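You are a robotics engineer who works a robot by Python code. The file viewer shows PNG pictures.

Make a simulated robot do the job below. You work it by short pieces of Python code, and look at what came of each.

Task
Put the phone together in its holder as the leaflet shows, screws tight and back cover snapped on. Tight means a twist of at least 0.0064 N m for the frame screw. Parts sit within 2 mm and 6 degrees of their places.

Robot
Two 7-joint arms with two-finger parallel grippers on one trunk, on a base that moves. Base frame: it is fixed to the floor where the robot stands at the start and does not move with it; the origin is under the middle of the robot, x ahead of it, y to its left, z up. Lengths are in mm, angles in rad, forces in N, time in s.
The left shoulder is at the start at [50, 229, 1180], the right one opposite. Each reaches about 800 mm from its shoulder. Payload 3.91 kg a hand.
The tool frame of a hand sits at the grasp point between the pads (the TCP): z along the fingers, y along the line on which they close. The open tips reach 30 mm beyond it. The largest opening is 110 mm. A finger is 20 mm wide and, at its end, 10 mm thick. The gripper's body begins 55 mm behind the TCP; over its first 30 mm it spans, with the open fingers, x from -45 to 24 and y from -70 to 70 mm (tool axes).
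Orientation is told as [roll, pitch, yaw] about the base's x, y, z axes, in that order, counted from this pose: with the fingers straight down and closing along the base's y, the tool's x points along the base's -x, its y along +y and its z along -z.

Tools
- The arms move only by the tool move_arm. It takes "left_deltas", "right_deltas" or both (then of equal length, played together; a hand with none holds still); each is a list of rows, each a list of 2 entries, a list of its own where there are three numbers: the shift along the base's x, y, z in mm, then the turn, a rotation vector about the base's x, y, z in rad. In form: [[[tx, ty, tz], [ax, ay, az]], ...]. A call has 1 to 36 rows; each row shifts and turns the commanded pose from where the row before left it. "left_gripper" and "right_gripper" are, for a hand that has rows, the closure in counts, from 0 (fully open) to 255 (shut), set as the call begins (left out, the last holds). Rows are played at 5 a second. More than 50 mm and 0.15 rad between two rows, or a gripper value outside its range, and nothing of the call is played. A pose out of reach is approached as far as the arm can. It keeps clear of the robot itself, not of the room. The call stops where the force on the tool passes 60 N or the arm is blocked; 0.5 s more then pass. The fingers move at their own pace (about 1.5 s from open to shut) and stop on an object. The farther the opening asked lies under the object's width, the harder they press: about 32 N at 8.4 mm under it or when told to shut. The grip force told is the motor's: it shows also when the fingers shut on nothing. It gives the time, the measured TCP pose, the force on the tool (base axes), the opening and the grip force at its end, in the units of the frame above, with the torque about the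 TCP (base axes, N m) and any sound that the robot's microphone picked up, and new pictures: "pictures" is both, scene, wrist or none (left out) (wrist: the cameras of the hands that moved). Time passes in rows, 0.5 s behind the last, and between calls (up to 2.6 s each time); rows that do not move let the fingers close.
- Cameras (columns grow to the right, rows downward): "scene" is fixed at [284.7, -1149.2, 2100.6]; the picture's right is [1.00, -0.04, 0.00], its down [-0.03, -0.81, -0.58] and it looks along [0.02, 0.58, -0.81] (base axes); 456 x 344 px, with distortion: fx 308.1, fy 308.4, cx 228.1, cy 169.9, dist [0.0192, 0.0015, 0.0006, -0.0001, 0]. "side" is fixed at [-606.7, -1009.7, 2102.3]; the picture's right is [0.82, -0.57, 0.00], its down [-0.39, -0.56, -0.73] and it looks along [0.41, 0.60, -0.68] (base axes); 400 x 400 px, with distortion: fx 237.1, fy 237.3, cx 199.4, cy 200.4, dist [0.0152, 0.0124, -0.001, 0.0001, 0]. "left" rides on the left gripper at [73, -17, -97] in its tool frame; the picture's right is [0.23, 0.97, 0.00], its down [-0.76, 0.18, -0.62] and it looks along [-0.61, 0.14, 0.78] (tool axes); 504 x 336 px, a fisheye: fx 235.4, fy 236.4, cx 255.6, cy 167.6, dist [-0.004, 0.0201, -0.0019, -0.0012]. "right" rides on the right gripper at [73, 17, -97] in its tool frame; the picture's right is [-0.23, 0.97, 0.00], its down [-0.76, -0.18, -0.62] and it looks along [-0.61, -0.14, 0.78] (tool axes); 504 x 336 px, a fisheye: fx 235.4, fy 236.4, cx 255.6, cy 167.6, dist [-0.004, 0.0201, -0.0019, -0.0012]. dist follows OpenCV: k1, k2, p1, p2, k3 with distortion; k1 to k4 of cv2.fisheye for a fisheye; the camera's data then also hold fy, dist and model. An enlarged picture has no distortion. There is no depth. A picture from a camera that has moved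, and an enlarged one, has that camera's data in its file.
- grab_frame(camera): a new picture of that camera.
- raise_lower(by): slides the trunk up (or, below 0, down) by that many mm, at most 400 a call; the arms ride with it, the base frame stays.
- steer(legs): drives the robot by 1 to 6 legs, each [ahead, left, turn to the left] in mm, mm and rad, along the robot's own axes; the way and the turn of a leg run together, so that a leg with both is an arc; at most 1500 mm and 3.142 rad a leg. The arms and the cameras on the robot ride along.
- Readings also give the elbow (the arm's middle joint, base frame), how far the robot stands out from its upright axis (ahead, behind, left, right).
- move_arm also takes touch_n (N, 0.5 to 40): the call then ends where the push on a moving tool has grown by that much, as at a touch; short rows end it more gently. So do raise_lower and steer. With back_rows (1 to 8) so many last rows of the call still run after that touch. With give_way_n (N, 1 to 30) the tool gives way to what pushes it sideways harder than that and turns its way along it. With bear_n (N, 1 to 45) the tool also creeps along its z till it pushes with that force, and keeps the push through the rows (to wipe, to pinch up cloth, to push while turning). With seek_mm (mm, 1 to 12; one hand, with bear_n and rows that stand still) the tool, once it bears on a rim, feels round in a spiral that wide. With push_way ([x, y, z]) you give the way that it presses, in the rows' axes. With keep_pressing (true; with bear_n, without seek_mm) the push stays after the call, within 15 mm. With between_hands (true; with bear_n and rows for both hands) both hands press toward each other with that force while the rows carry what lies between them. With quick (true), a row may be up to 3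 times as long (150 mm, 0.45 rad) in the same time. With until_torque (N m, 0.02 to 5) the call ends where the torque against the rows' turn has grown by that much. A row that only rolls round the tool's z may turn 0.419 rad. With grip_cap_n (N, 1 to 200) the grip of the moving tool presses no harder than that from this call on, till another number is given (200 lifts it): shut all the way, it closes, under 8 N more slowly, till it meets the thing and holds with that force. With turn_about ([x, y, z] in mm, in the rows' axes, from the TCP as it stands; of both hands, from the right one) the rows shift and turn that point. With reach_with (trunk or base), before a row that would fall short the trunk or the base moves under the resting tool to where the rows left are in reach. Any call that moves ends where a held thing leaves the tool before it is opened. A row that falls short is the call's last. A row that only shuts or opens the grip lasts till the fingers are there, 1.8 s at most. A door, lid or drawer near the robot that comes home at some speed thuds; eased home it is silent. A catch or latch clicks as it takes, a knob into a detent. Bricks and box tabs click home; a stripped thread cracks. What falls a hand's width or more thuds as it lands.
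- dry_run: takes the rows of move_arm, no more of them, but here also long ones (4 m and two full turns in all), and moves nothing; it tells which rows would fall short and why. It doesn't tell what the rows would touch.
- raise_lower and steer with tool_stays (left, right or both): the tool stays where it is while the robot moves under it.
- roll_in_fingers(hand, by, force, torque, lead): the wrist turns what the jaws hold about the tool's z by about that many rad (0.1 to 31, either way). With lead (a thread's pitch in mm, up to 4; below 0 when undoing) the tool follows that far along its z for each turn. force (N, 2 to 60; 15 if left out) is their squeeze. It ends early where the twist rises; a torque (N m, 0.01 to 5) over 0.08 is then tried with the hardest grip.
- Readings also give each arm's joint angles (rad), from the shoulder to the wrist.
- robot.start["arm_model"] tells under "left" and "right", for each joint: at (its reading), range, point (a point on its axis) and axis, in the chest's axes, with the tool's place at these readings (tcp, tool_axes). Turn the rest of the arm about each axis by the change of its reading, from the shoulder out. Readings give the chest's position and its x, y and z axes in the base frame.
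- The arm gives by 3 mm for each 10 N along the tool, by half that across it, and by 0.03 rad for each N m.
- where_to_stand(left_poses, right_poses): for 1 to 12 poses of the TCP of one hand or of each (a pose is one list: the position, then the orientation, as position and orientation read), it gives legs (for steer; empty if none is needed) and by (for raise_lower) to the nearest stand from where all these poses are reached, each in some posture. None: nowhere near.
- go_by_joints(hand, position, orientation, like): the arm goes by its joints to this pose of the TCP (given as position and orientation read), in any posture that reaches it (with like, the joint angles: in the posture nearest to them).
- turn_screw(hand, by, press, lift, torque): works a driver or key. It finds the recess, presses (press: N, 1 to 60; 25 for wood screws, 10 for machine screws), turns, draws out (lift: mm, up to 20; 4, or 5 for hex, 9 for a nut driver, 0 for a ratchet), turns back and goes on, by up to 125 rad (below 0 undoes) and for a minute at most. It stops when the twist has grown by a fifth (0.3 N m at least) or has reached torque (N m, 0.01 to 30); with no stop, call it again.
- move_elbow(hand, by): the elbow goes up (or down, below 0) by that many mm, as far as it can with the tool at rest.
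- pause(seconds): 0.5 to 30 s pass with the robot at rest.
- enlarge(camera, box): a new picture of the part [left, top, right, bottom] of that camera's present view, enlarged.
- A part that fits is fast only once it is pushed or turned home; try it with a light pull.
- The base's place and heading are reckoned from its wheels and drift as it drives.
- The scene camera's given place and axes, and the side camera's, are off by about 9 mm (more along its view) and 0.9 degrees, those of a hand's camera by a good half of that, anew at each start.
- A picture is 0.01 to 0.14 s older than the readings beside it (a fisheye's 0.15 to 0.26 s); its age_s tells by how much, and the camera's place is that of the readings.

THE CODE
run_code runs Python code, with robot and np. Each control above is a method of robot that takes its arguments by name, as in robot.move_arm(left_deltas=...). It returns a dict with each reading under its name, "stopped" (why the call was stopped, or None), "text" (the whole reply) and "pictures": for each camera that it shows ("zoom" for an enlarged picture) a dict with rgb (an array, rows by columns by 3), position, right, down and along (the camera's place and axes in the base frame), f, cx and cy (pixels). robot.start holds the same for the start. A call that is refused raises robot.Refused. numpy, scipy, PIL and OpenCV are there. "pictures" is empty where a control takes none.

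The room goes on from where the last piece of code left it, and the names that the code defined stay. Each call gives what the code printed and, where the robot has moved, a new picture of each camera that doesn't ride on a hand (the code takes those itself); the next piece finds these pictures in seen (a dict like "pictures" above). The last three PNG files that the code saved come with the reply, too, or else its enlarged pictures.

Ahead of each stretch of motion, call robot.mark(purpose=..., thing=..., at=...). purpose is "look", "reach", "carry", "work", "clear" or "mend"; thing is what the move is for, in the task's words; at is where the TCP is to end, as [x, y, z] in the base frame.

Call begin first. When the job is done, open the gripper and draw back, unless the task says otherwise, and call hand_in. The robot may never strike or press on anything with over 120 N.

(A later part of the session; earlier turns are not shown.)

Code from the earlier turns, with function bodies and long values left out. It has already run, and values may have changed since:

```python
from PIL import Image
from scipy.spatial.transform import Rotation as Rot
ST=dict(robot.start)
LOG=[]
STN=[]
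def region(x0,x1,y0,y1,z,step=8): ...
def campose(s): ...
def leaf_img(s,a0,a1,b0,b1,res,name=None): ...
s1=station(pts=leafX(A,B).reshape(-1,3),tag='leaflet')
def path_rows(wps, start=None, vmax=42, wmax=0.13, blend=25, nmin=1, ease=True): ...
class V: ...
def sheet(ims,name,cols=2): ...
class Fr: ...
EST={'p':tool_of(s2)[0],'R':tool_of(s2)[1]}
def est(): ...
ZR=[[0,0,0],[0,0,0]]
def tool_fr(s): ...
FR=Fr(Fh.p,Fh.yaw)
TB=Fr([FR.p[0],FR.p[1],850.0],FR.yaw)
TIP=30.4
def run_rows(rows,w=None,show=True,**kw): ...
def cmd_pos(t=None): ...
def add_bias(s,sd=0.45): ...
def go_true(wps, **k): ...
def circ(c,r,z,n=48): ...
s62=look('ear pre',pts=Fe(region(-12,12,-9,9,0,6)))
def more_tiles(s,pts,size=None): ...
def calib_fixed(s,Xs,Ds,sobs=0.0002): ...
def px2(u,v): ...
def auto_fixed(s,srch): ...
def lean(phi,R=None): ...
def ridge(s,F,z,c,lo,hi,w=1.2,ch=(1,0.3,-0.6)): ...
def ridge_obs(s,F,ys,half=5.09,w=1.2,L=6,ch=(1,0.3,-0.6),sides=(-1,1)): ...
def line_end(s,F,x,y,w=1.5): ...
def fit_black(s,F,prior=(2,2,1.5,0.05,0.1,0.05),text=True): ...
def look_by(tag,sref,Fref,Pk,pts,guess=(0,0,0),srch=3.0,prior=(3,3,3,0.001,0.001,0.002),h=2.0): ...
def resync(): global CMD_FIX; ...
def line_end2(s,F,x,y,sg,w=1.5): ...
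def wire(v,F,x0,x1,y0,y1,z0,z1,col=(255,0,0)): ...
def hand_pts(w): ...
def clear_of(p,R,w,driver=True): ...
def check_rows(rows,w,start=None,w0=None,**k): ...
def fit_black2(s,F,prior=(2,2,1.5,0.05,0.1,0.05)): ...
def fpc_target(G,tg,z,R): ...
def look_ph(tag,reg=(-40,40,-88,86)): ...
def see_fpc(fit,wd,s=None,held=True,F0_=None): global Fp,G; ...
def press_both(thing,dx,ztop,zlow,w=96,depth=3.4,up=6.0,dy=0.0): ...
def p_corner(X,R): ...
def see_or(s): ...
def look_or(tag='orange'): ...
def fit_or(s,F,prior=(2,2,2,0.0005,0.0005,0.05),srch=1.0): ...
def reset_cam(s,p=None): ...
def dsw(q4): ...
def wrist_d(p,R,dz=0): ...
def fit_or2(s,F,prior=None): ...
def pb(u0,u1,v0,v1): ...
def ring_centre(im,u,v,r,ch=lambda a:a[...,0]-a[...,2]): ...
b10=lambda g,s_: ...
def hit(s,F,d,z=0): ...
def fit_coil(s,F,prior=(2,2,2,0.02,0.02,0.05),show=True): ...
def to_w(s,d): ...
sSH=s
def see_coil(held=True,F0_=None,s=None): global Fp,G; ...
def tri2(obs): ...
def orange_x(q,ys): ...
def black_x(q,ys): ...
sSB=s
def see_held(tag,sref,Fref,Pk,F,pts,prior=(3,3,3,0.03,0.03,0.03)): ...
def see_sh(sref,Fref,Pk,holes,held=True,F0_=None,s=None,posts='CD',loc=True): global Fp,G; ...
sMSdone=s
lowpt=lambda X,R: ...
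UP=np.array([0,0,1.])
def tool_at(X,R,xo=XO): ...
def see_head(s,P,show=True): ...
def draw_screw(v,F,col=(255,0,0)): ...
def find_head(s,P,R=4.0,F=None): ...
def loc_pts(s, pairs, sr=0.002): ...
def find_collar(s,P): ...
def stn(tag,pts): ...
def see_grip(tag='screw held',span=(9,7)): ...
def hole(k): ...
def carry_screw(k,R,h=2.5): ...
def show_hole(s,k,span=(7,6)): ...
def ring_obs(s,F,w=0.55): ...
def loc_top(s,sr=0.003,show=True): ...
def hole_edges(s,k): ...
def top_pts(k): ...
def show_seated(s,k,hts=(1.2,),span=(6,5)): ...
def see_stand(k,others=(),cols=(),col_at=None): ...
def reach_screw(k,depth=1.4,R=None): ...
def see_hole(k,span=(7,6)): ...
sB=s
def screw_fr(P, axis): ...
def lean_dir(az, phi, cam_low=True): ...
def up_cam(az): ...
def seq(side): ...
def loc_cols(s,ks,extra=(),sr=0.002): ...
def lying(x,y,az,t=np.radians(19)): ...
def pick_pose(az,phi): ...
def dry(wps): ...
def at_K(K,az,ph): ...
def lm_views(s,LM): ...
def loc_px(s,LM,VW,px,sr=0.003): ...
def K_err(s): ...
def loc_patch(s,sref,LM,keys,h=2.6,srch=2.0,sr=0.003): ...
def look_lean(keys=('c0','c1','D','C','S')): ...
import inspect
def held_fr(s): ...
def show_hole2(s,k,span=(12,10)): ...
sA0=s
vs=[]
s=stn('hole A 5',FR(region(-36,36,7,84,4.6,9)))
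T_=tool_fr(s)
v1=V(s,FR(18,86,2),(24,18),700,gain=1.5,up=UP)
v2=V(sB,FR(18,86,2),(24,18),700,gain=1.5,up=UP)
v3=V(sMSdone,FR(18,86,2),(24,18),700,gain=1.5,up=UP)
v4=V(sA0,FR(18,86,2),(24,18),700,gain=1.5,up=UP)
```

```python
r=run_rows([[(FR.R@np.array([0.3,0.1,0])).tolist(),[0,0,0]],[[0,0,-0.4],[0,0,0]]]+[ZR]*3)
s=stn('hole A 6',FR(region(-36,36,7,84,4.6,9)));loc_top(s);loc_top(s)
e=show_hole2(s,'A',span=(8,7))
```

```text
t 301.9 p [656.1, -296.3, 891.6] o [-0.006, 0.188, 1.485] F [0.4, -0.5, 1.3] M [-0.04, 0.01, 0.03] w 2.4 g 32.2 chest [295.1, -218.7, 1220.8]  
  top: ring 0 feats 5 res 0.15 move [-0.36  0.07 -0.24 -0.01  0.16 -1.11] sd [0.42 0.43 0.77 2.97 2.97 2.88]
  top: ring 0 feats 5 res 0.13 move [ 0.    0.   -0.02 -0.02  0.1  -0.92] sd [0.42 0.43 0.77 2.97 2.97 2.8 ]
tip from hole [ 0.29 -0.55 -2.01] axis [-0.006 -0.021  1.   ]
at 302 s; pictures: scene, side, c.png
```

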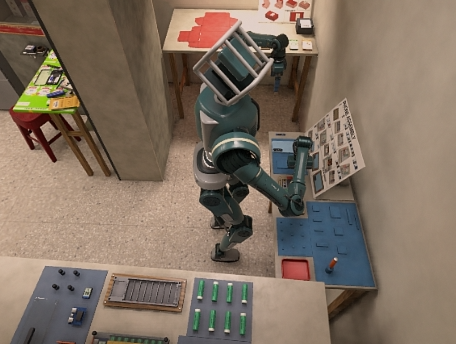

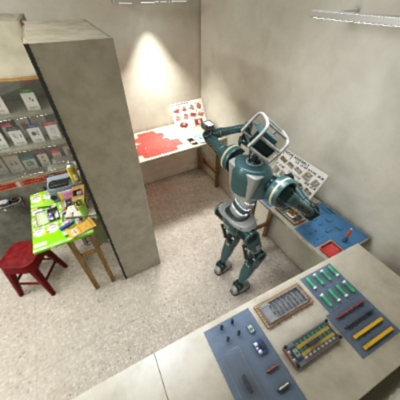

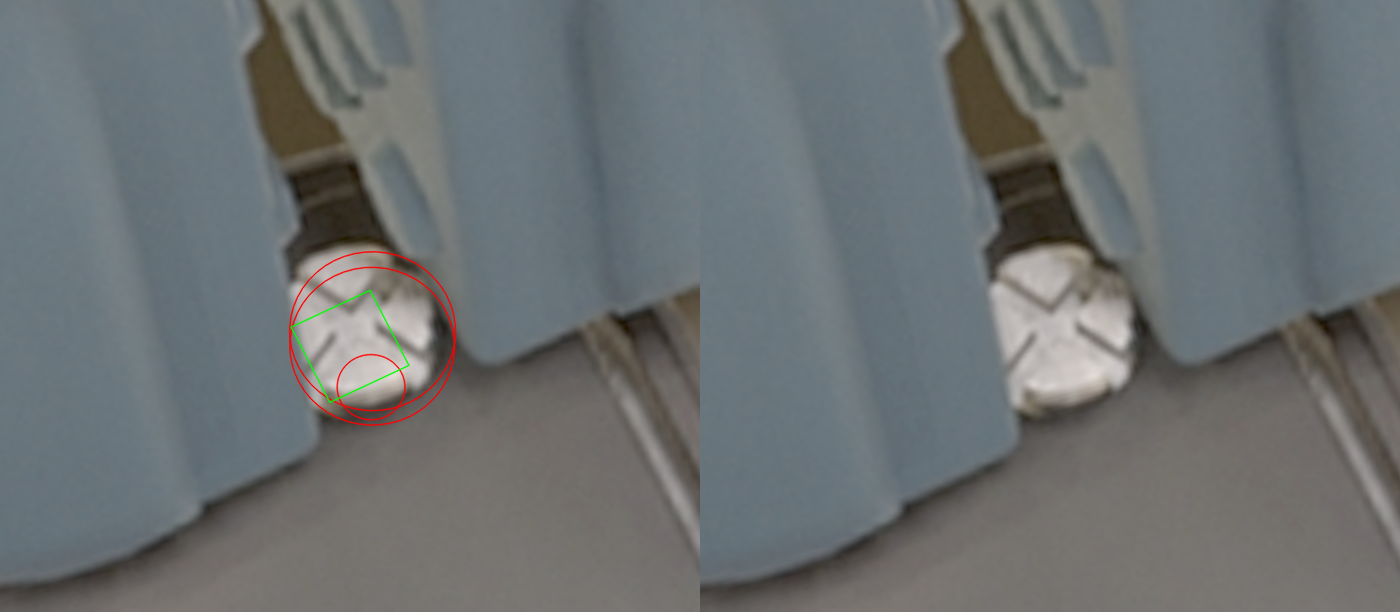

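```python
robot.mark(purpose='clear',thing='frame screw',at=(EST['p']+[0,0,6]).round(1).tolist())
r=run_rows([ZR,[[0,0,1.5],[0,0,0]],[[0,0,4.5],[0,0,0]]]+[ZR]*3,w=9)
s=stn('A released',FR(region(-36,36,7,84,4.6,9)));loc_top(s);loc_top(s)
sA=s
show_seated(s,'A',hts=(2.55,))
```

```text
t 303.5 p [654.9, -296.6, 897.3] o [-0.006, 0.188, 1.485] F [0.2, 0.6, 0.2] M [-0.01, 0.01, 0.05] w 9.0 g 0.1 chest [295.2, -218.8, 1220.8]  
  top: ring 5 feats 5 res 0.28 move [-0.55 -0.01  0.89 -0.35  0.27 -1.16] sd [0.44 0.45 0.24 2.98 2.98 2.27]
  top: ring 5 feats 5 res 0.22 move [ 0.02  0.05 -0.04 -0.29  0.18 -0.64] sd [0.44 0.45 0.24 2.97 2.97 2.2 ]
at 304 s; pictures: scene, side, c.png
```

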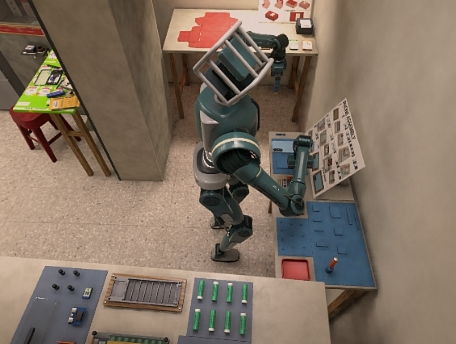

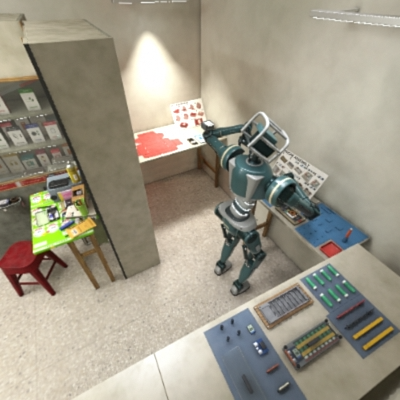

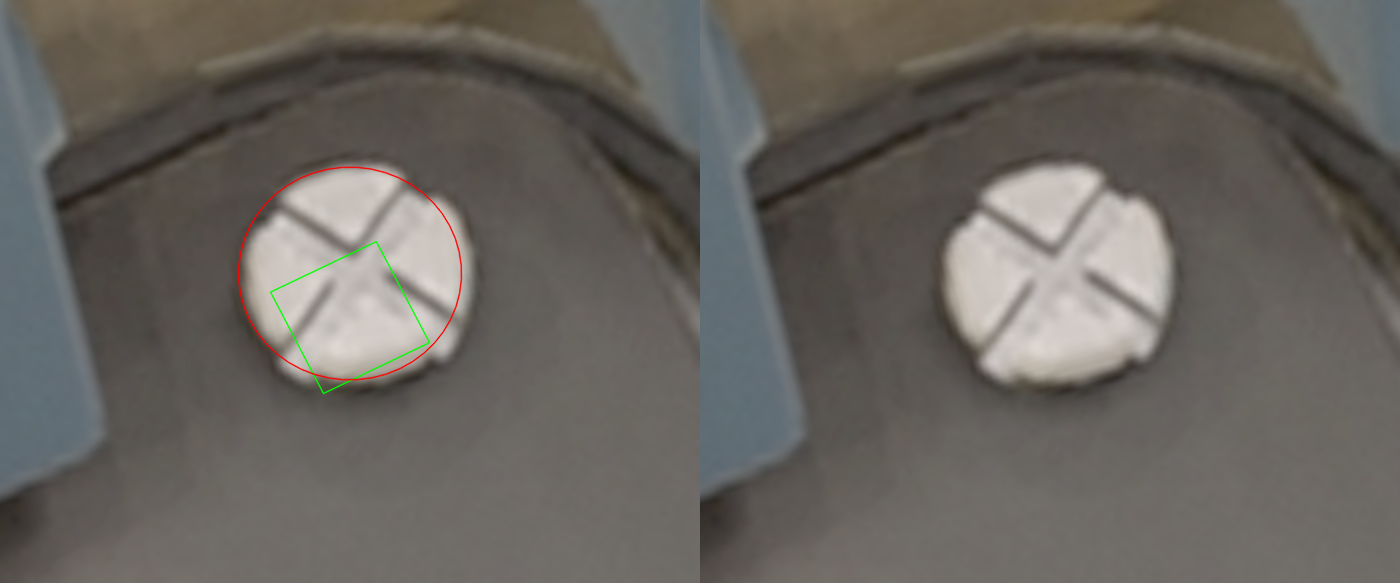

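```python
add_bias(s,0.6)
vs=[]
for q in (s62,sSH,sSB):
    C,_=campose(q);print(TB.inv(C).round(0))
    vv=V(q,TB(125,-356,60),(28,70),420,gain=1.3,up=UP)
    for z in (0,25,50,75,100,116): vv.dot(TB(126.5-2.6*z/116,-356.5,z))
    vs.append(vv)
sheet(vs,'c.png')
print([n for n in dir(vs[0]) if not n.startswith('_')]); print(ST['right_joint angles'])
```

```text
[ 126. -320.  152.]
[ 272. -200.  130.]
[ 270. -288.  131.]
['H', 'Rv', 'W', 'cx', 'cy', 'dir', 'dot', 'f', 'im', 'line', 'onz', 'proj', 'raw', 's']
[0.81, 0.372, -1.187, 1.894, -2.272, 2.0, 2.95]
at 304 s; pictures: none, as the robot has not moved
```

View c.png

```text
The path c.png is not an absolute path, it should start with `/`. Maybe you meant /c.png?
```

```python
sheet(vs,'d.png',cols=3)
for q in STN:
    try:
        C,R=campose(q);d=(TB(125,-356,60)-C);a=np.degrees(np.arccos(d@R[:,2]/np.linalg.norm(d)))
        if a<62 and np.linalg.norm(d)<420: print(q['id'],q['tag'],TB.inv(C).round(0),round(a),round(np.linalg.norm(d)))
    except Exception as e: pass
```

```text
0 overview [ -62. -177.  337.] 24 379
19 sub pre [126. -67. 141.] 37 300
20 sub grasp [122. -66. 133.] 39 299
21 sub gripped [122. -67. 133.] 39 298
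22 sub over [ 18. -13. 147.] 46 369
23 sub in [ 20. -13. 140.] 47 368
24 main pre [ 139. -158.  137.] 30 213
25 main grasp [ 140. -160.  131.] 32 209
36 black pre [  57. -184.  138.] 39 200
37 black grasp [  54. -181.  130.] 41 201
44 silver grasp [  56. -130.  131.] 42 247
45 silver gripped [  57. -130.  131.] 42 247
50 gold grasp [ 54. -73. 131.] 44 300
51 gold gripped [ 55. -73. 132.] 43 300
55 front grasp [  9. -74. 130.] 48 312
56 front gripped [  8. -75. 132.] 48 313
62 ear pre [ 126. -320.  152.] 30 98
63 ear gripped [ 126. -321.  149.] 30 95
75 motor grasp [  10. -188.  132.] 49 216
76 motor gripped [   9. -191.  131.] 49 214
77 motor  [ -8.  -2. 142.] 48 387
78 motor  [-10.  -3. 140.] 48 386
79 motor  [-10.  -3. 140.] 48 386
115 coil [ 272. -201.  129.] 57 225
116 coil held [ 272. -200.  130.] 57 225
123 main shield [ 269. -287.  132.] 42 175
124 main shield [ 270. -288.  131.] 42 176
125 main shield held [ 270. -288.  131.] 42 175
129 sub shield [ 268. -369.  112.] 22 152
130 sub shield [ 268. -372.  108.] 23 152
131 sub shield held [ 268. -372.  108.] 23 152
132 shield [ 21.  23. 130.] 39 399
133 shield [ 20.  24. 129.] 39 400
134 shield [ 20.  25. 128.] 39 401
135 shield [ 20.  25. 130.] 39 401
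136 screw1 [ -35. -161.  135.] 54 263
137 screw [ -35. -160.  132.] 54 263
138 screw [ -35. -161.  131.] 54 262
139 screw held [ -35. -162.  131.] 55 261
140 hole D [-12.   9. 148.] 47 400
141 hole D [-13.   9. 147.] 47 400
142 hole D [-12.  10. 145.] 47 400
143 hole D [-12.   9. 144.] 48 399
144 hole D [-12.  10. 144.] 48 400
145 hole D [-12.  10. 143.] 48 399
146 screw D free [-12.  10. 143.] 48 400
147 screw [ -35. -205.  132.] 57 232
148 screw [ -35. -203.  132.] 57 232
149 screw held [ -34. -204.  132.] 57 232
150 hole C [ 51.  11. 148.] 43 384
151 hole C [ 51.  11. 145.] 43 384
152 hole C [ 51.  10. 143.] 44 382
153 screw C free [ 51.  10. 143.] 44 382
154 screw [ -35. -122.  132.] 53 292
155 screw [ -36. -122.  132.] 53 293
156 screw held [ -36. -123.  132.] 53 292
166 lean [-184. -178.   17.] 49 359
167 lean [-185. -179.   12.] 49 360
168 lean [-185. -178.   10.] 49 360
169 closed on lying screw [-185. -178.   10.] 49 361
at 304 s; pictures: d.png
```

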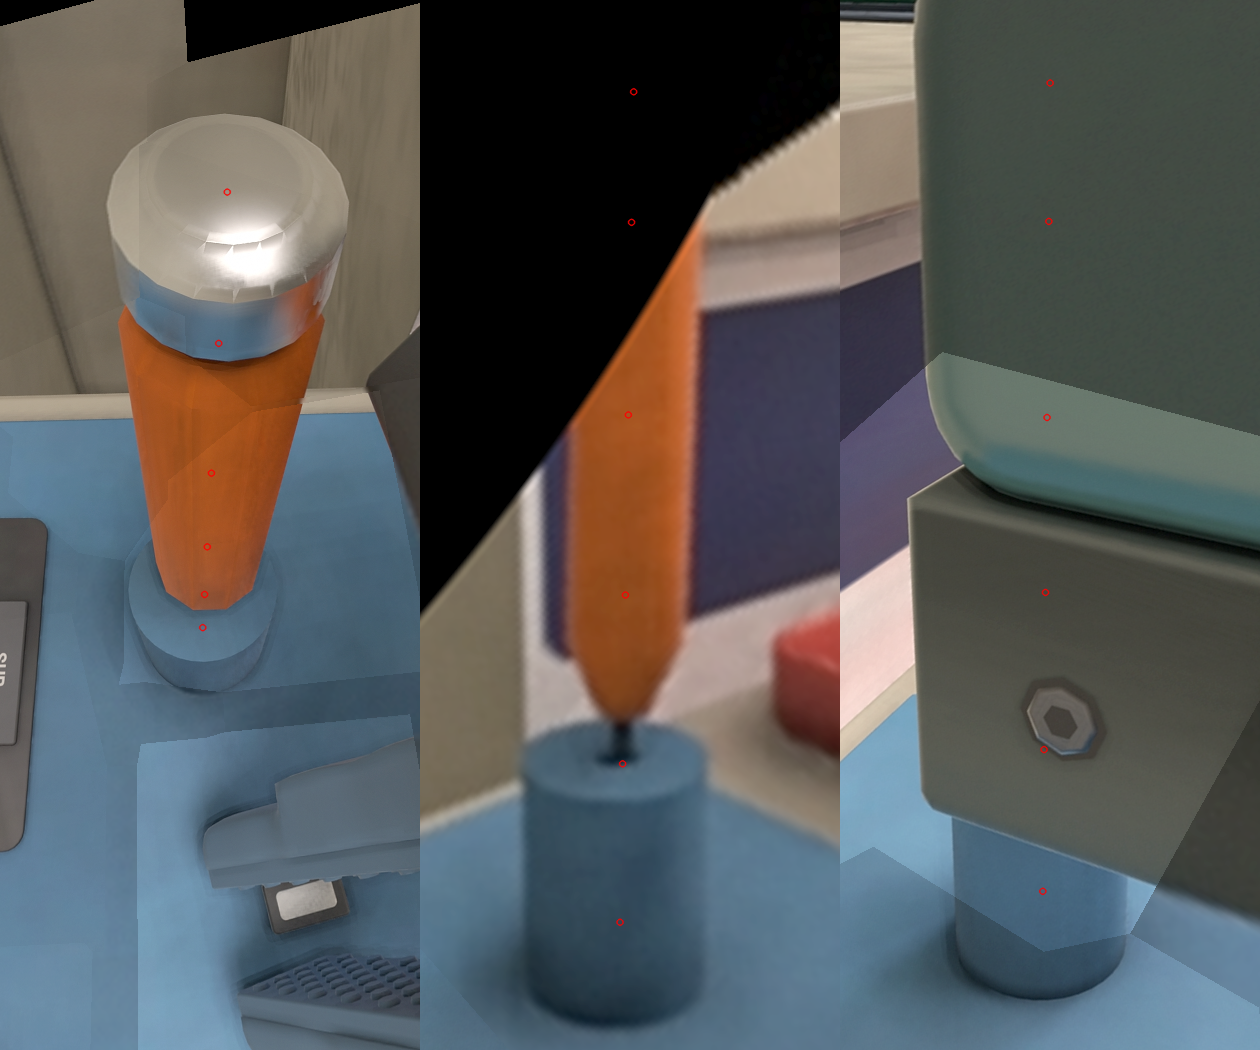

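```python
SID={q['id']:q for q in STN}
vs=[]
for i in (0,24,37,76,130,148,168,137):
    q=SID[i];vv=V(q,TB(125,-356,55),(24,72),300,gain=1.3,up=UP)
    for z in (0,25,50,75,100,116): vv.dot(TB(126.5-2.6*z/116,-356.5,z))
    vs.append(vv)
sheet(vs,'d.png',cols=4)
```

```text
at 304 s; pictures: d.png
```

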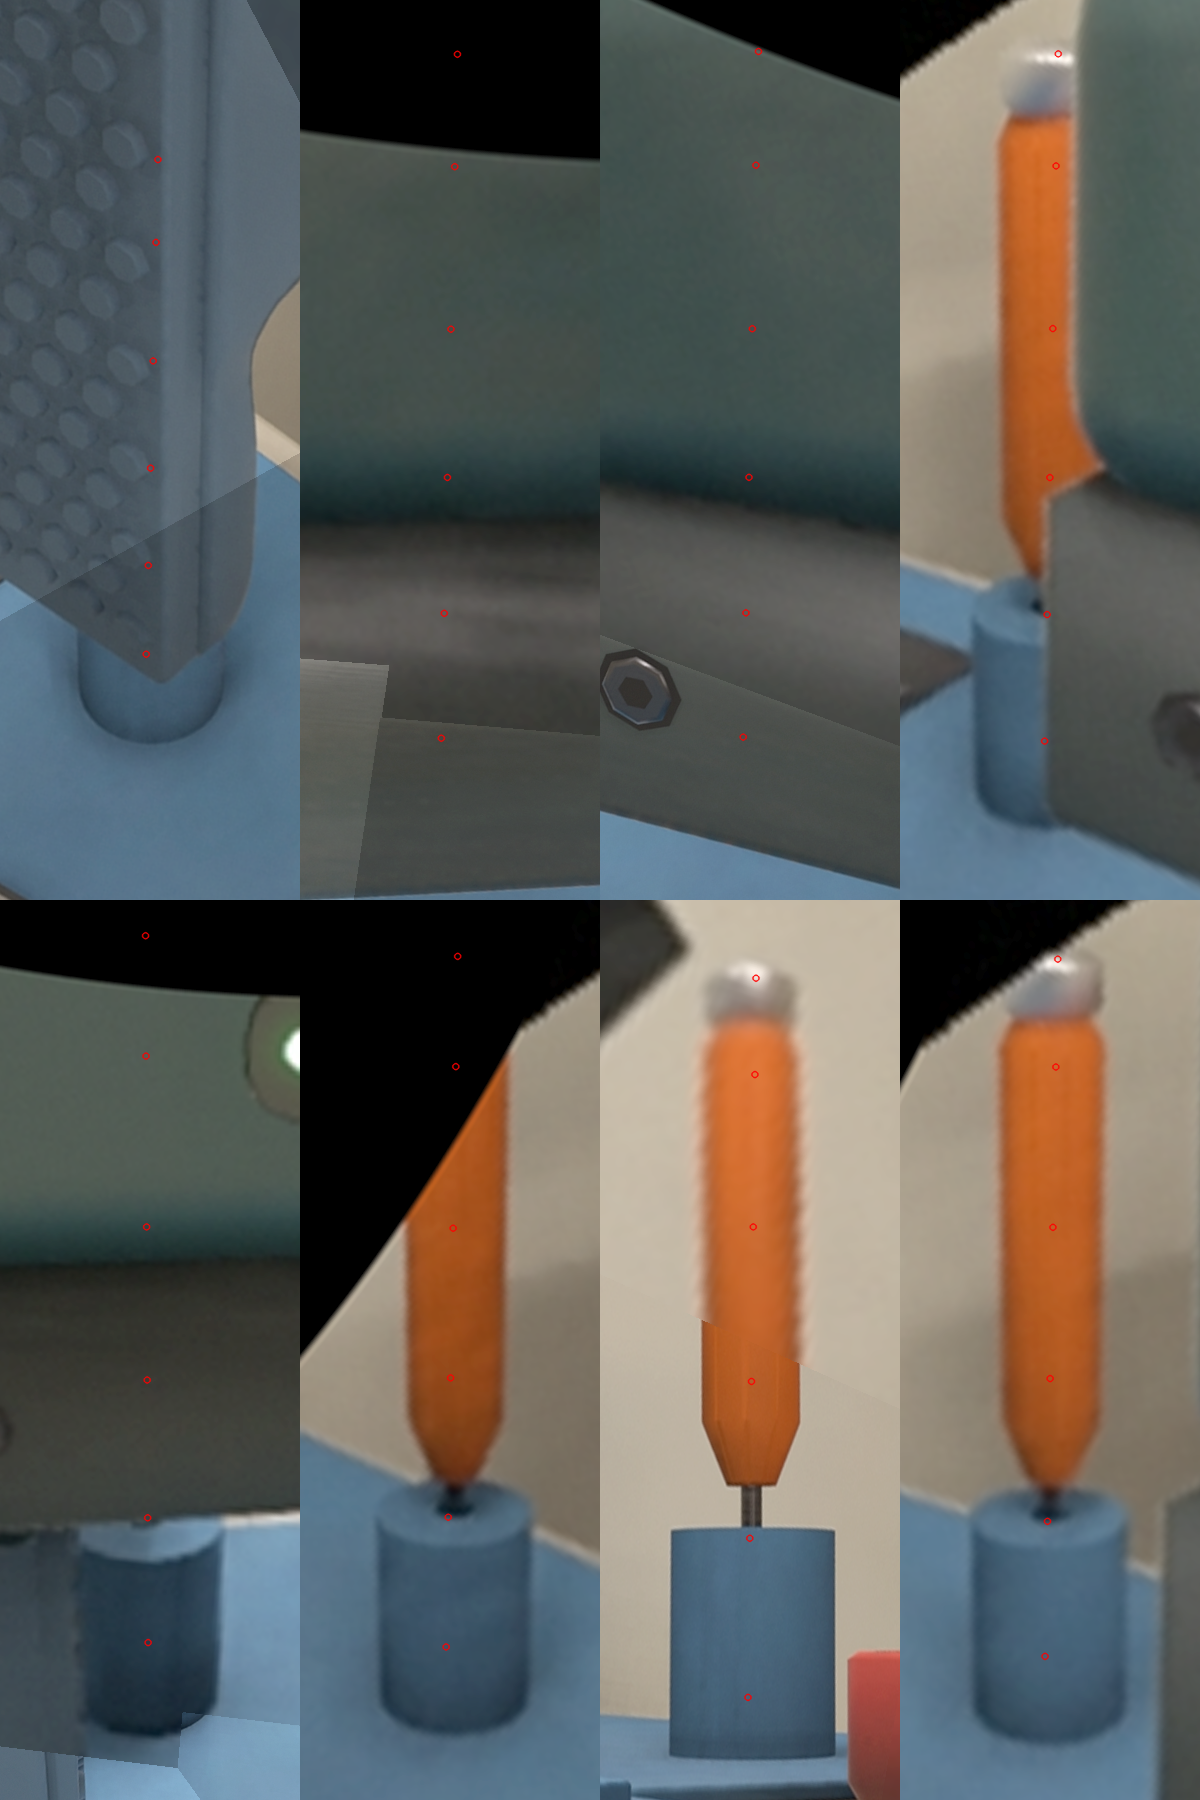

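```python
print(TB,FR)
RD=up_cam(np.radians(60));print((TB.R.T@RD).round(2))
ld=np.array([-0.87,0.5,0]);axD=TB.R@(np.array([0,0,1.])+0.028*ld);axD/=np.linalg.norm(axD)
def tilt_to(R,zdir):
    a=np.cross(R[:,2],zdir);return Rot.from_rotvec(a/np.linalg.norm(a)*np.arcsin(np.linalg.norm(a))).as_matrix()@R if np.linalg.norm(a)>1e-9 else R
RDg=tilt_to(RD,-axD)
D0=TB(126.3,-356.0,26.5)
pH=D0+axD*(160-26.5);pG=D0+axD*(82-26.5)
c=est()
wps=[(c[0]+[0,0,30],c[1]),(TB(70,-150,150),up_cam(np.radians(-10))),(TB(115,-320,172),up_cam(np.radians(52))),(pH,RDg)]
print(dry(wps+[(pG,RDg)]))
rows=path_rows(wps,start=c,blend=40);print(len(rows));check_rows(rows,40)
```

```text
Fr([ 618.23 -383.31  850.31], yaw -0.0859, up [0. 0.]) Fr([ 618.4  -382.8   856.55], yaw -0.0856, up [ 0. -0.])
[[ 0.5   0.87  0.  ]
 [ 0.87 -0.5   0.  ]
 [ 0.    0.   -1.  ]]
every row is in reach
21
clear: driver, its stand, leaflet, wall, lowest z [ 16.2 100.4  58.7  99.7  23.8] at [20 20  0 17  0] of 21
at 304 s; pictures: scene, side
```

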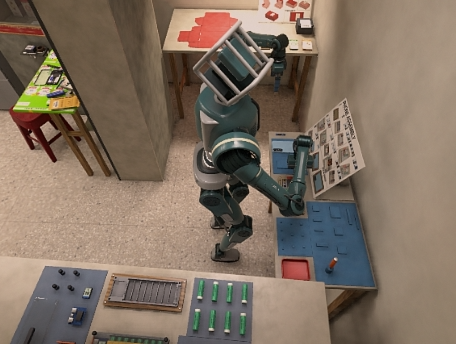

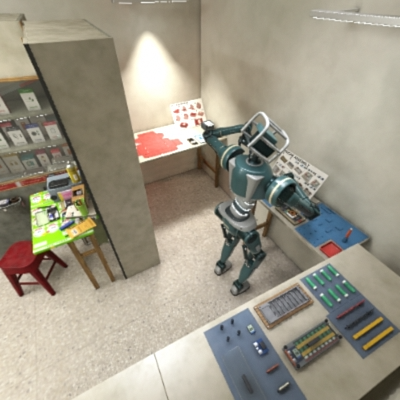

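```python
robot.mark(purpose='reach',thing='screwdriver',at=pG.round(1).tolist())
r=go_true(wps,still=3,w=40,blend=40)
print(ST['right_joint angles'])
pts=np.array([D0+axD*(z-26.5)+TB.R@[a,b,0] for z in(-9,10,30,50,70,90,105,120) for a in(-14,14) for b in(-14,14)])
s=stn('driver pre',pts);sDr=s
def draw_driver(v,F,col=(255,0,0)):
    # F: origin on the axis at the stand's top, z up along the driver
    for r_,z in((4.2,7),(7.8,17),(7.8,78.5),(7.3,82),(7.3,89)): v.line(F(circ((0,0),r_,z)),col)
    return v
FD=Fr(D0,R=tilt_to(TB.R,axD))
v=V(s,D0+axD*30,(32,45),800,gain=1.3,up=UP);draw_driver(v,FD)
for z in(-8.7,26.5): v.line(TB(circ((126.5,-356.5),13,z)),(0,255,0))
sheet([v,V(s,D0+axD*30,(32,45),800,gain=1.3,up=UP)],'c.png')
```

```text
t 308.4 p [708.5, -743.6, 1012.9] o [0.029, -0.004, -2.178] F [0.5, -0.1, 0.4] M [-0.02, 0.02, -0.02] w 39.9 g 0.1 chest [294.5, -218.9, 1222.0]  
[1.133, 1.445, -1.141, 1.555, -1.648, 1.546, -0.857]
at 308 s; pictures: scene, side, c.png
```

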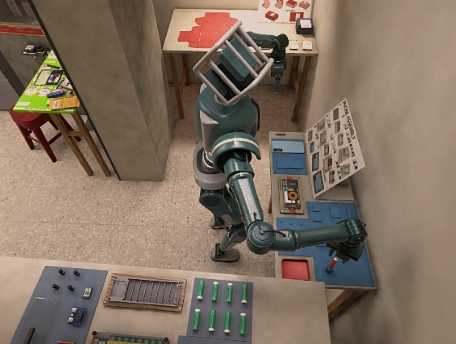

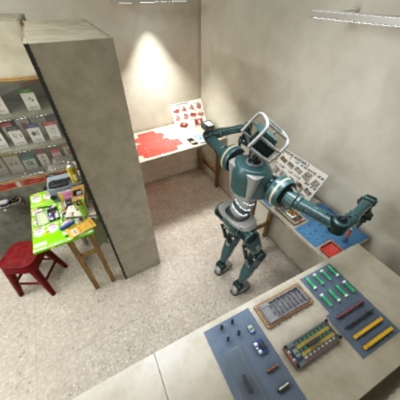

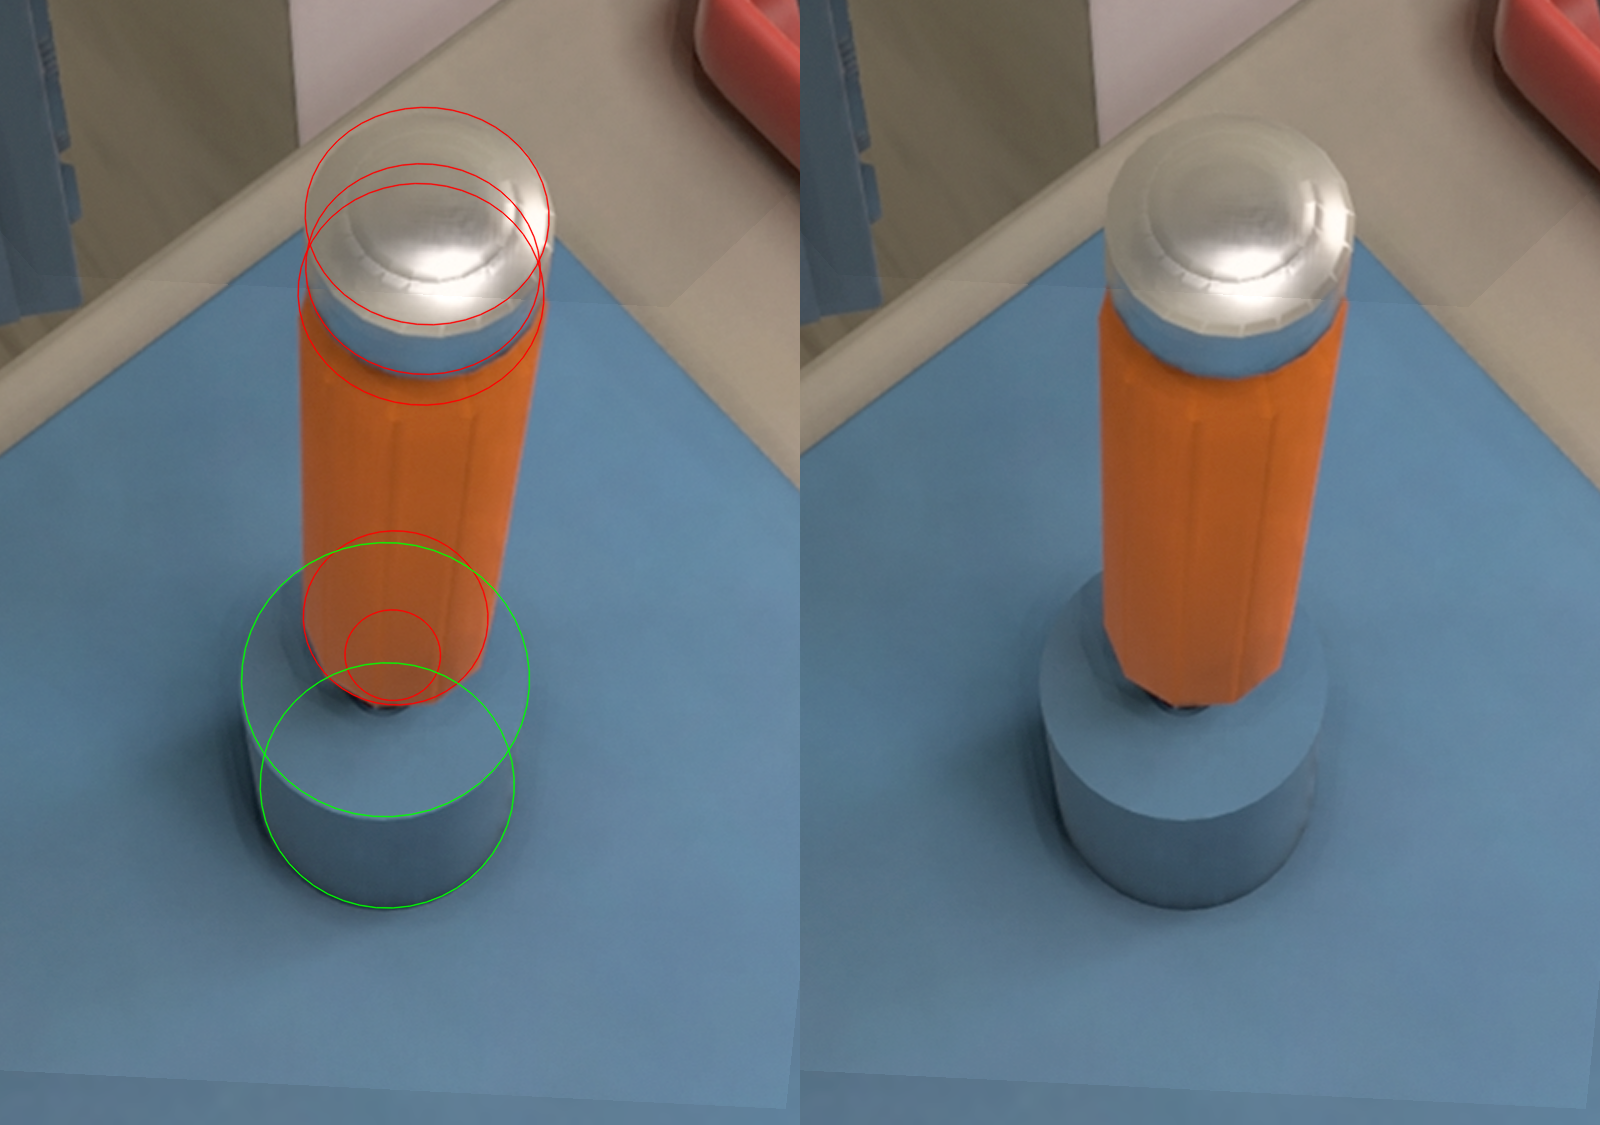

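```python
def on_plane(v,F,z,px):
    C,R=campose(v.s);d=R@v.dir(*px);Cl=F.inv(C);dl=F.R.T@d;return Cl+dl*(z-Cl[2])/dl[2]
P=np.array([on_plane(v,FD,17,p) for p in((305,633),(322,677),(375,705),(437,703),(482,667),(495,615))]);print(P.round(2),np.linalg.norm(P[:,:2],axis=1).round(2),np.degrees(np.arctan2(P[:,1],P[:,0])).round(1))
P=np.array([on_plane(v,FD,78.5,p) for p in((300,320),(327,383),(398,420),(476,412),(535,357),(547,303))]);print(P.round(2),np.linalg.norm(P[:,:2],axis=1).round(2),np.degrees(np.arctan2(P[:,1],P[:,0])).round(1))
# the cap: front edge of its lower rim, sides
P=np.array([on_plane(v,FD,82,p) for p in((308,280),(420,379),(541,270))]);print(P.round(2))
T_=tool_fr(s);print('axis in tool',[T_.inv(FD(0,0,z)).round(2) for z in(0,55,90)])
```

```text
[[ 6.81 -3.71 17.  ]
 [ 8.2   0.2  17.  ]
 [ 6.36  4.91 17.  ]
 [ 2.27  8.09 17.  ]
 [-2.7   8.1  17.  ]
 [-6.57  5.29 17.  ]] [7.76 8.2  8.04 8.4  8.53 8.44] [-28.6   1.4  37.7  74.3 108.4 141.1]
[[ 7.15 -3.35 78.5 ]
 [ 8.62  1.09 78.5 ]
 [ 6.82  5.84 78.5 ]
 [ 2.71  8.52 78.5 ]
 [-2.62  8.03 78.5 ]
 [-5.69  5.68 78.5 ]] [7.89 8.69 8.98 8.95 8.45 8.04] [-25.1   7.2  40.6  72.3 108.1 135. ]
[[ 6.08 -3.83 82.  ]
 [ 5.08  5.72 82.  ]
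 [-5.56  4.85 82.  ]]
axis in tool [array([  0.53,  -0.12, 133.5 ]), array([ 0.31, -0.07, 78.5 ]), array([ 0.17, -0.04, 43.5 ])]
at 308 s; pictures: none, as the robot has not moved
```

```python
add_bias(s,0.5)
axD=TB.R@(np.array([0,0,1.])+0.026*ld);axD/=np.linalg.norm(axD)
D0=D0+TB.R@(0.5*np.array([0.5,0.87,0])+0.4*ld);FD=Fr(D0,R=tilt_to(TB.R,axD))
RDg=tilt_to(up_cam(np.radians(73.5)),-axD);pG=FD(0,0,75-26.5)
c=est();off=c[0]-cmd_pos()
wps=[(FD(0,0,100),RDg),(pG,RDg)]
rows=path_rows(wps,start=c,vmax=28,blend=20)
robot.mark(purpose='reach',thing='screwdriver',at=pG.round(1).tolist())
r=run_rows(rows+[ZR]*3,w=30)
pts=np.array([D0+axD*(z-26.5)+TB.R@[a,b,0] for z in(-9,10,30,50,70,90) for a in(-14,14) for b in(-14,14)])
s=stn('driver grasp',pts);sDg=s
v=V(s,D0+axD*15,(30,40),800,gain=1.3,up=UP);draw_driver(v,FD)
for z in(-8.7,26.3): v.line(TB(circ((126.5,-356.4),13,z)),(0,255,0))
sheet([v,V(s,D0+axD*15,(30,40),800,gain=1.3,up=UP)],'c.png')
T_=tool_fr(s);print('axis in tool',[T_.inv(FD(0,0,z)).round(2) for z in(-34,0,55,90)])
```

```text
t 310.1 p [711.6, -745.7, 926.3] o [0.029, -0.005, -1.945] F [-0.1, -0.4, 0.8] M [-0.03, 0.01, -0.03] w 29.8 g 0.0 chest [294.5, -218.9, 1222.0]  
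axis in tool [array([-0.09, -0.3 , 82.5 ]), array([-0.05, -0.18, 48.5 ]), array([ 0.01,  0.02, -6.5 ]), array([  0.04,   0.15, -41.5 ])]
at 310 s; pictures: scene, side, c.png
```

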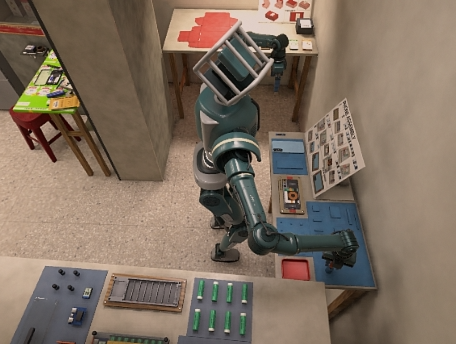

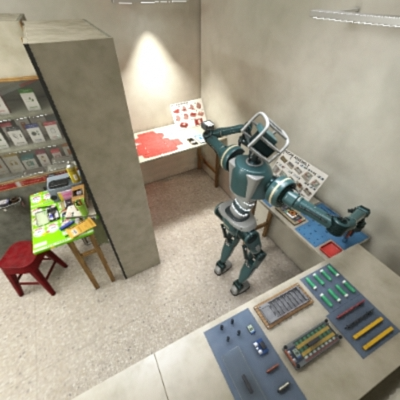

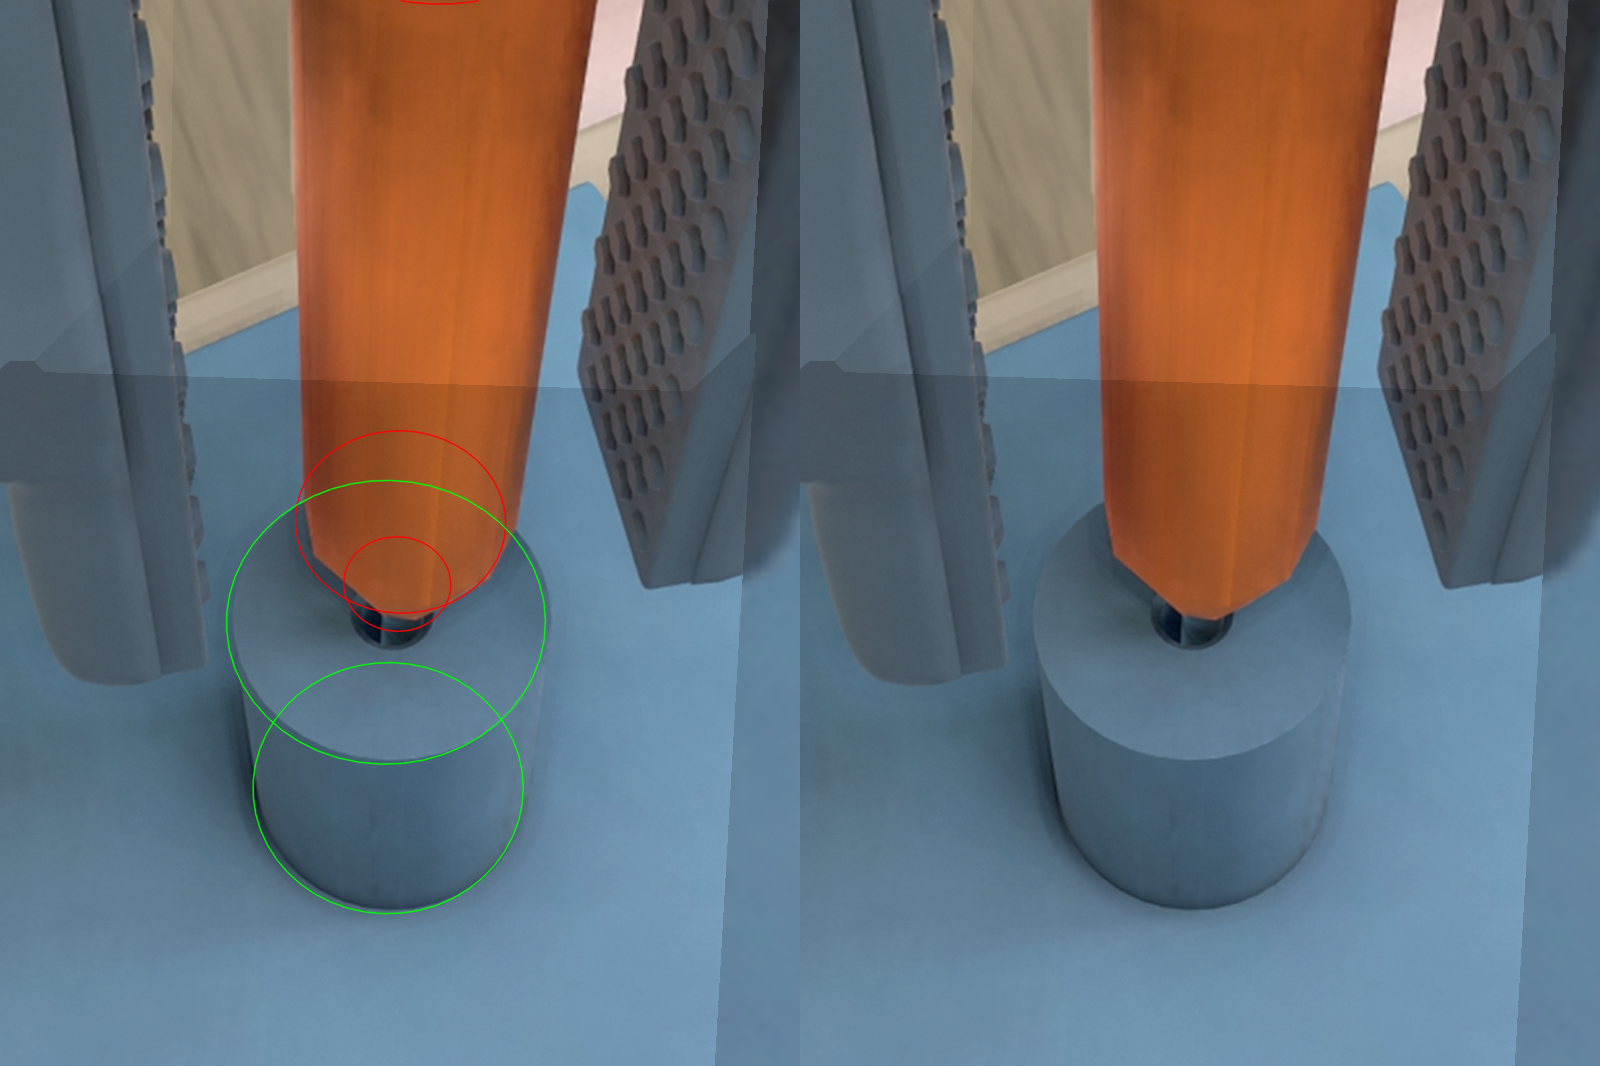

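```python
r=run_rows([ZR]*3,right_gripper=255)
pG_cmd=cmd_pos();RG_cmd=EST['R'].copy();pG_est=EST['p'].copy();print(ST['right_position'],ST['right_orientation']);G_read=(list(ST['right_position']),list(ST['right_orientation']),list(ST['right_joint angles']))
s=stn('driver gripped',pts);sDh=s
v=V(s,D0+axD*15,(30,40),600,gain=1.3,up=UP);draw_driver(v,FD)
for z in(-8.7,26.3): v.line(TB(circ((126.5,-356.4),13,z)),(0,255,0))
if abs(r['right_gripper_width']-14)<3 and np.linalg.norm(r['right_force'])<5:
    robot.mark(purpose='carry',thing='screwdriver',at=(hole('C')+[0,0,92]).round(1).tolist())
    r=run_rows([[(axD*d).tolist(),[0,0,0]] for d in(6,14,18,12)]+[ZR]*3)
    T_=Fr(EST['p'],R=EST['R'])
    s=stn('driver lifted',T_([[a,b,z] for a in(-9,9) for b in(-9,9) for z in(20,40,60,80,95)]));sDl=s
    T_=tool_fr(s);v2=V(s,T_(0,0,60),(16,22),600,gain=1.4,up=UP)
    for z in(41.5,60,70,80,85):v2.dot(T_(0,0,z))
    sheet([v,v2],'c.png')
else: sheet([v],'c.png')
```

```text
t 311.3 p [711.5, -745.7, 926.3] o [0.027, -0.006, -1.944] F [-0.2, 0.2, -0.1] M [0.02, 0.04, 0.0] w 15.1 g 31.7 chest [294.5, -218.8, 1222.0]  
[711.5, -745.7, 926.3] [0.027, -0.006, -1.944]
t 312.8 p [709.3, -745.1, 976.7] o [0.028, -0.006, -1.945] F [-0.3, 1.2, -0.2] M [0.0, 0.04, 0.01] w 15.1 g 32.0 chest [294.6, -218.9, 1222.0]
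at 313 s; pictures: scene, side, c.png
```

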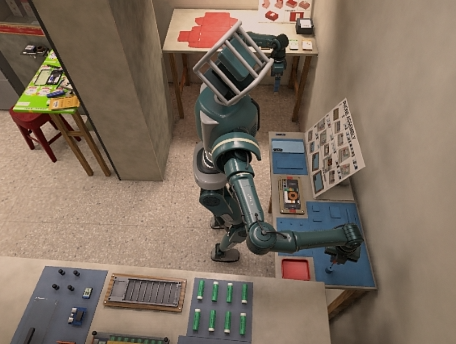

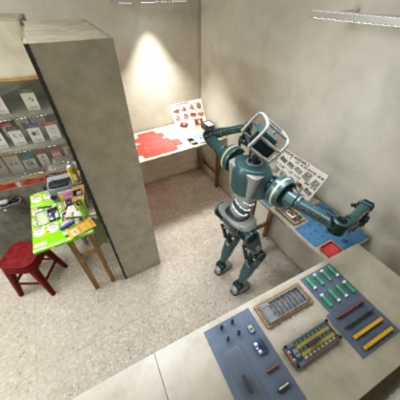

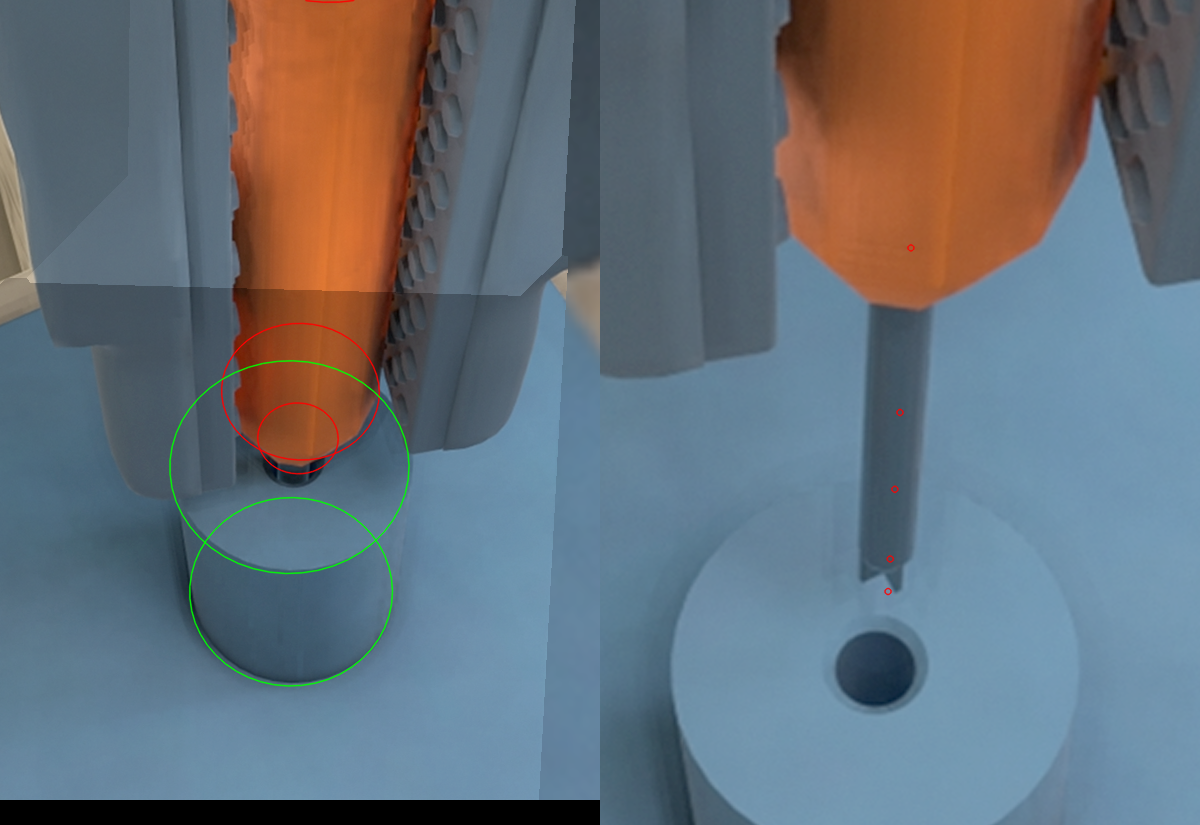

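```python
v2=V(s,T_(0,0,80),(4,4),700,gain=2.0,up=UP)
for z in(76,78,80,82,84):v2.dot(T_(0,-0.1,z))
v2.line(T_(circ((0,-0.1),1.6,78)),(0,255,0))
sheet([v2,V(s,T_(0,0,80),(4,4),700,gain=2.0,up=UP)],'c.png')
```

```text
at 313 s; pictures: c.png
```

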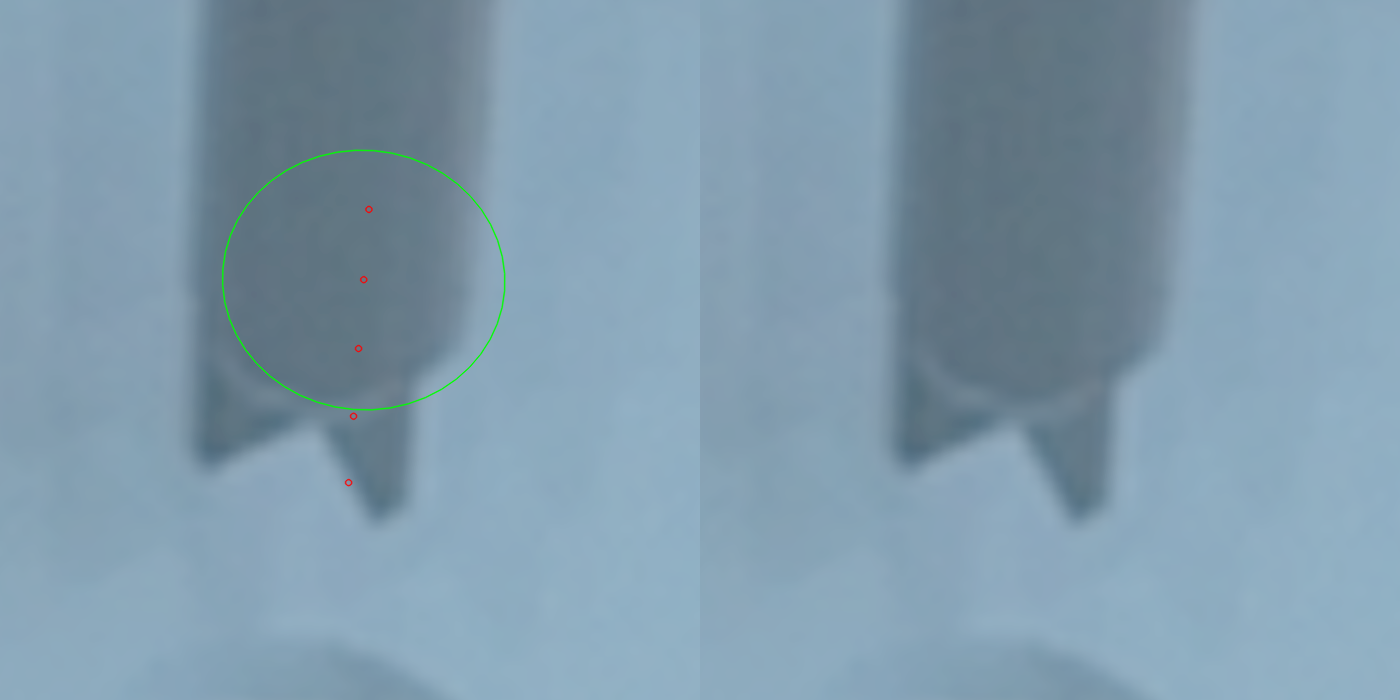

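```python
C,R=campose(s);dd=T_.R.T@(R@v2.dir(324,400));Ct=T_.inv(C)
for z in(81,82,83,84):print((Ct+dd*(z-Ct[2])/dd[2]).round(2))
DT=Ct+dd*(82.6-Ct[2])/dd[2]
for k in 'ABCD':
    p=hole(k)+[0,0,2+82.6];print(k,np.min([clear_of(p,up_cam(a),15,driver=False) for a in np.arange(0,6.3,0.15)],0).round(0))
print(ST["right joints allow a turn about the tool's z of"])
```

```text
[ 0.16  0.3  81.  ]
[-0.25  0.19 82.  ]
[-0.66  0.09 83.  ]
[-1.07 -0.02 84.  ]
A [999. 371.  86. 172.  65.]
B [999. 345. 124. 216.  65.]
C [999. 263.  90. 172.  65.]
D [999. 282. 143. 234.  65.]
[4.014, -1.92]
at 313 s; pictures: none, as the robot has not moved
```

```python
im=leaf_img(s1,0,460,0,335,0.3);Image.fromarray(im).save('c.png');print(im.shape)
```

```text
(1117, 1534, 3)
at 313 s; pictures: c.png
```

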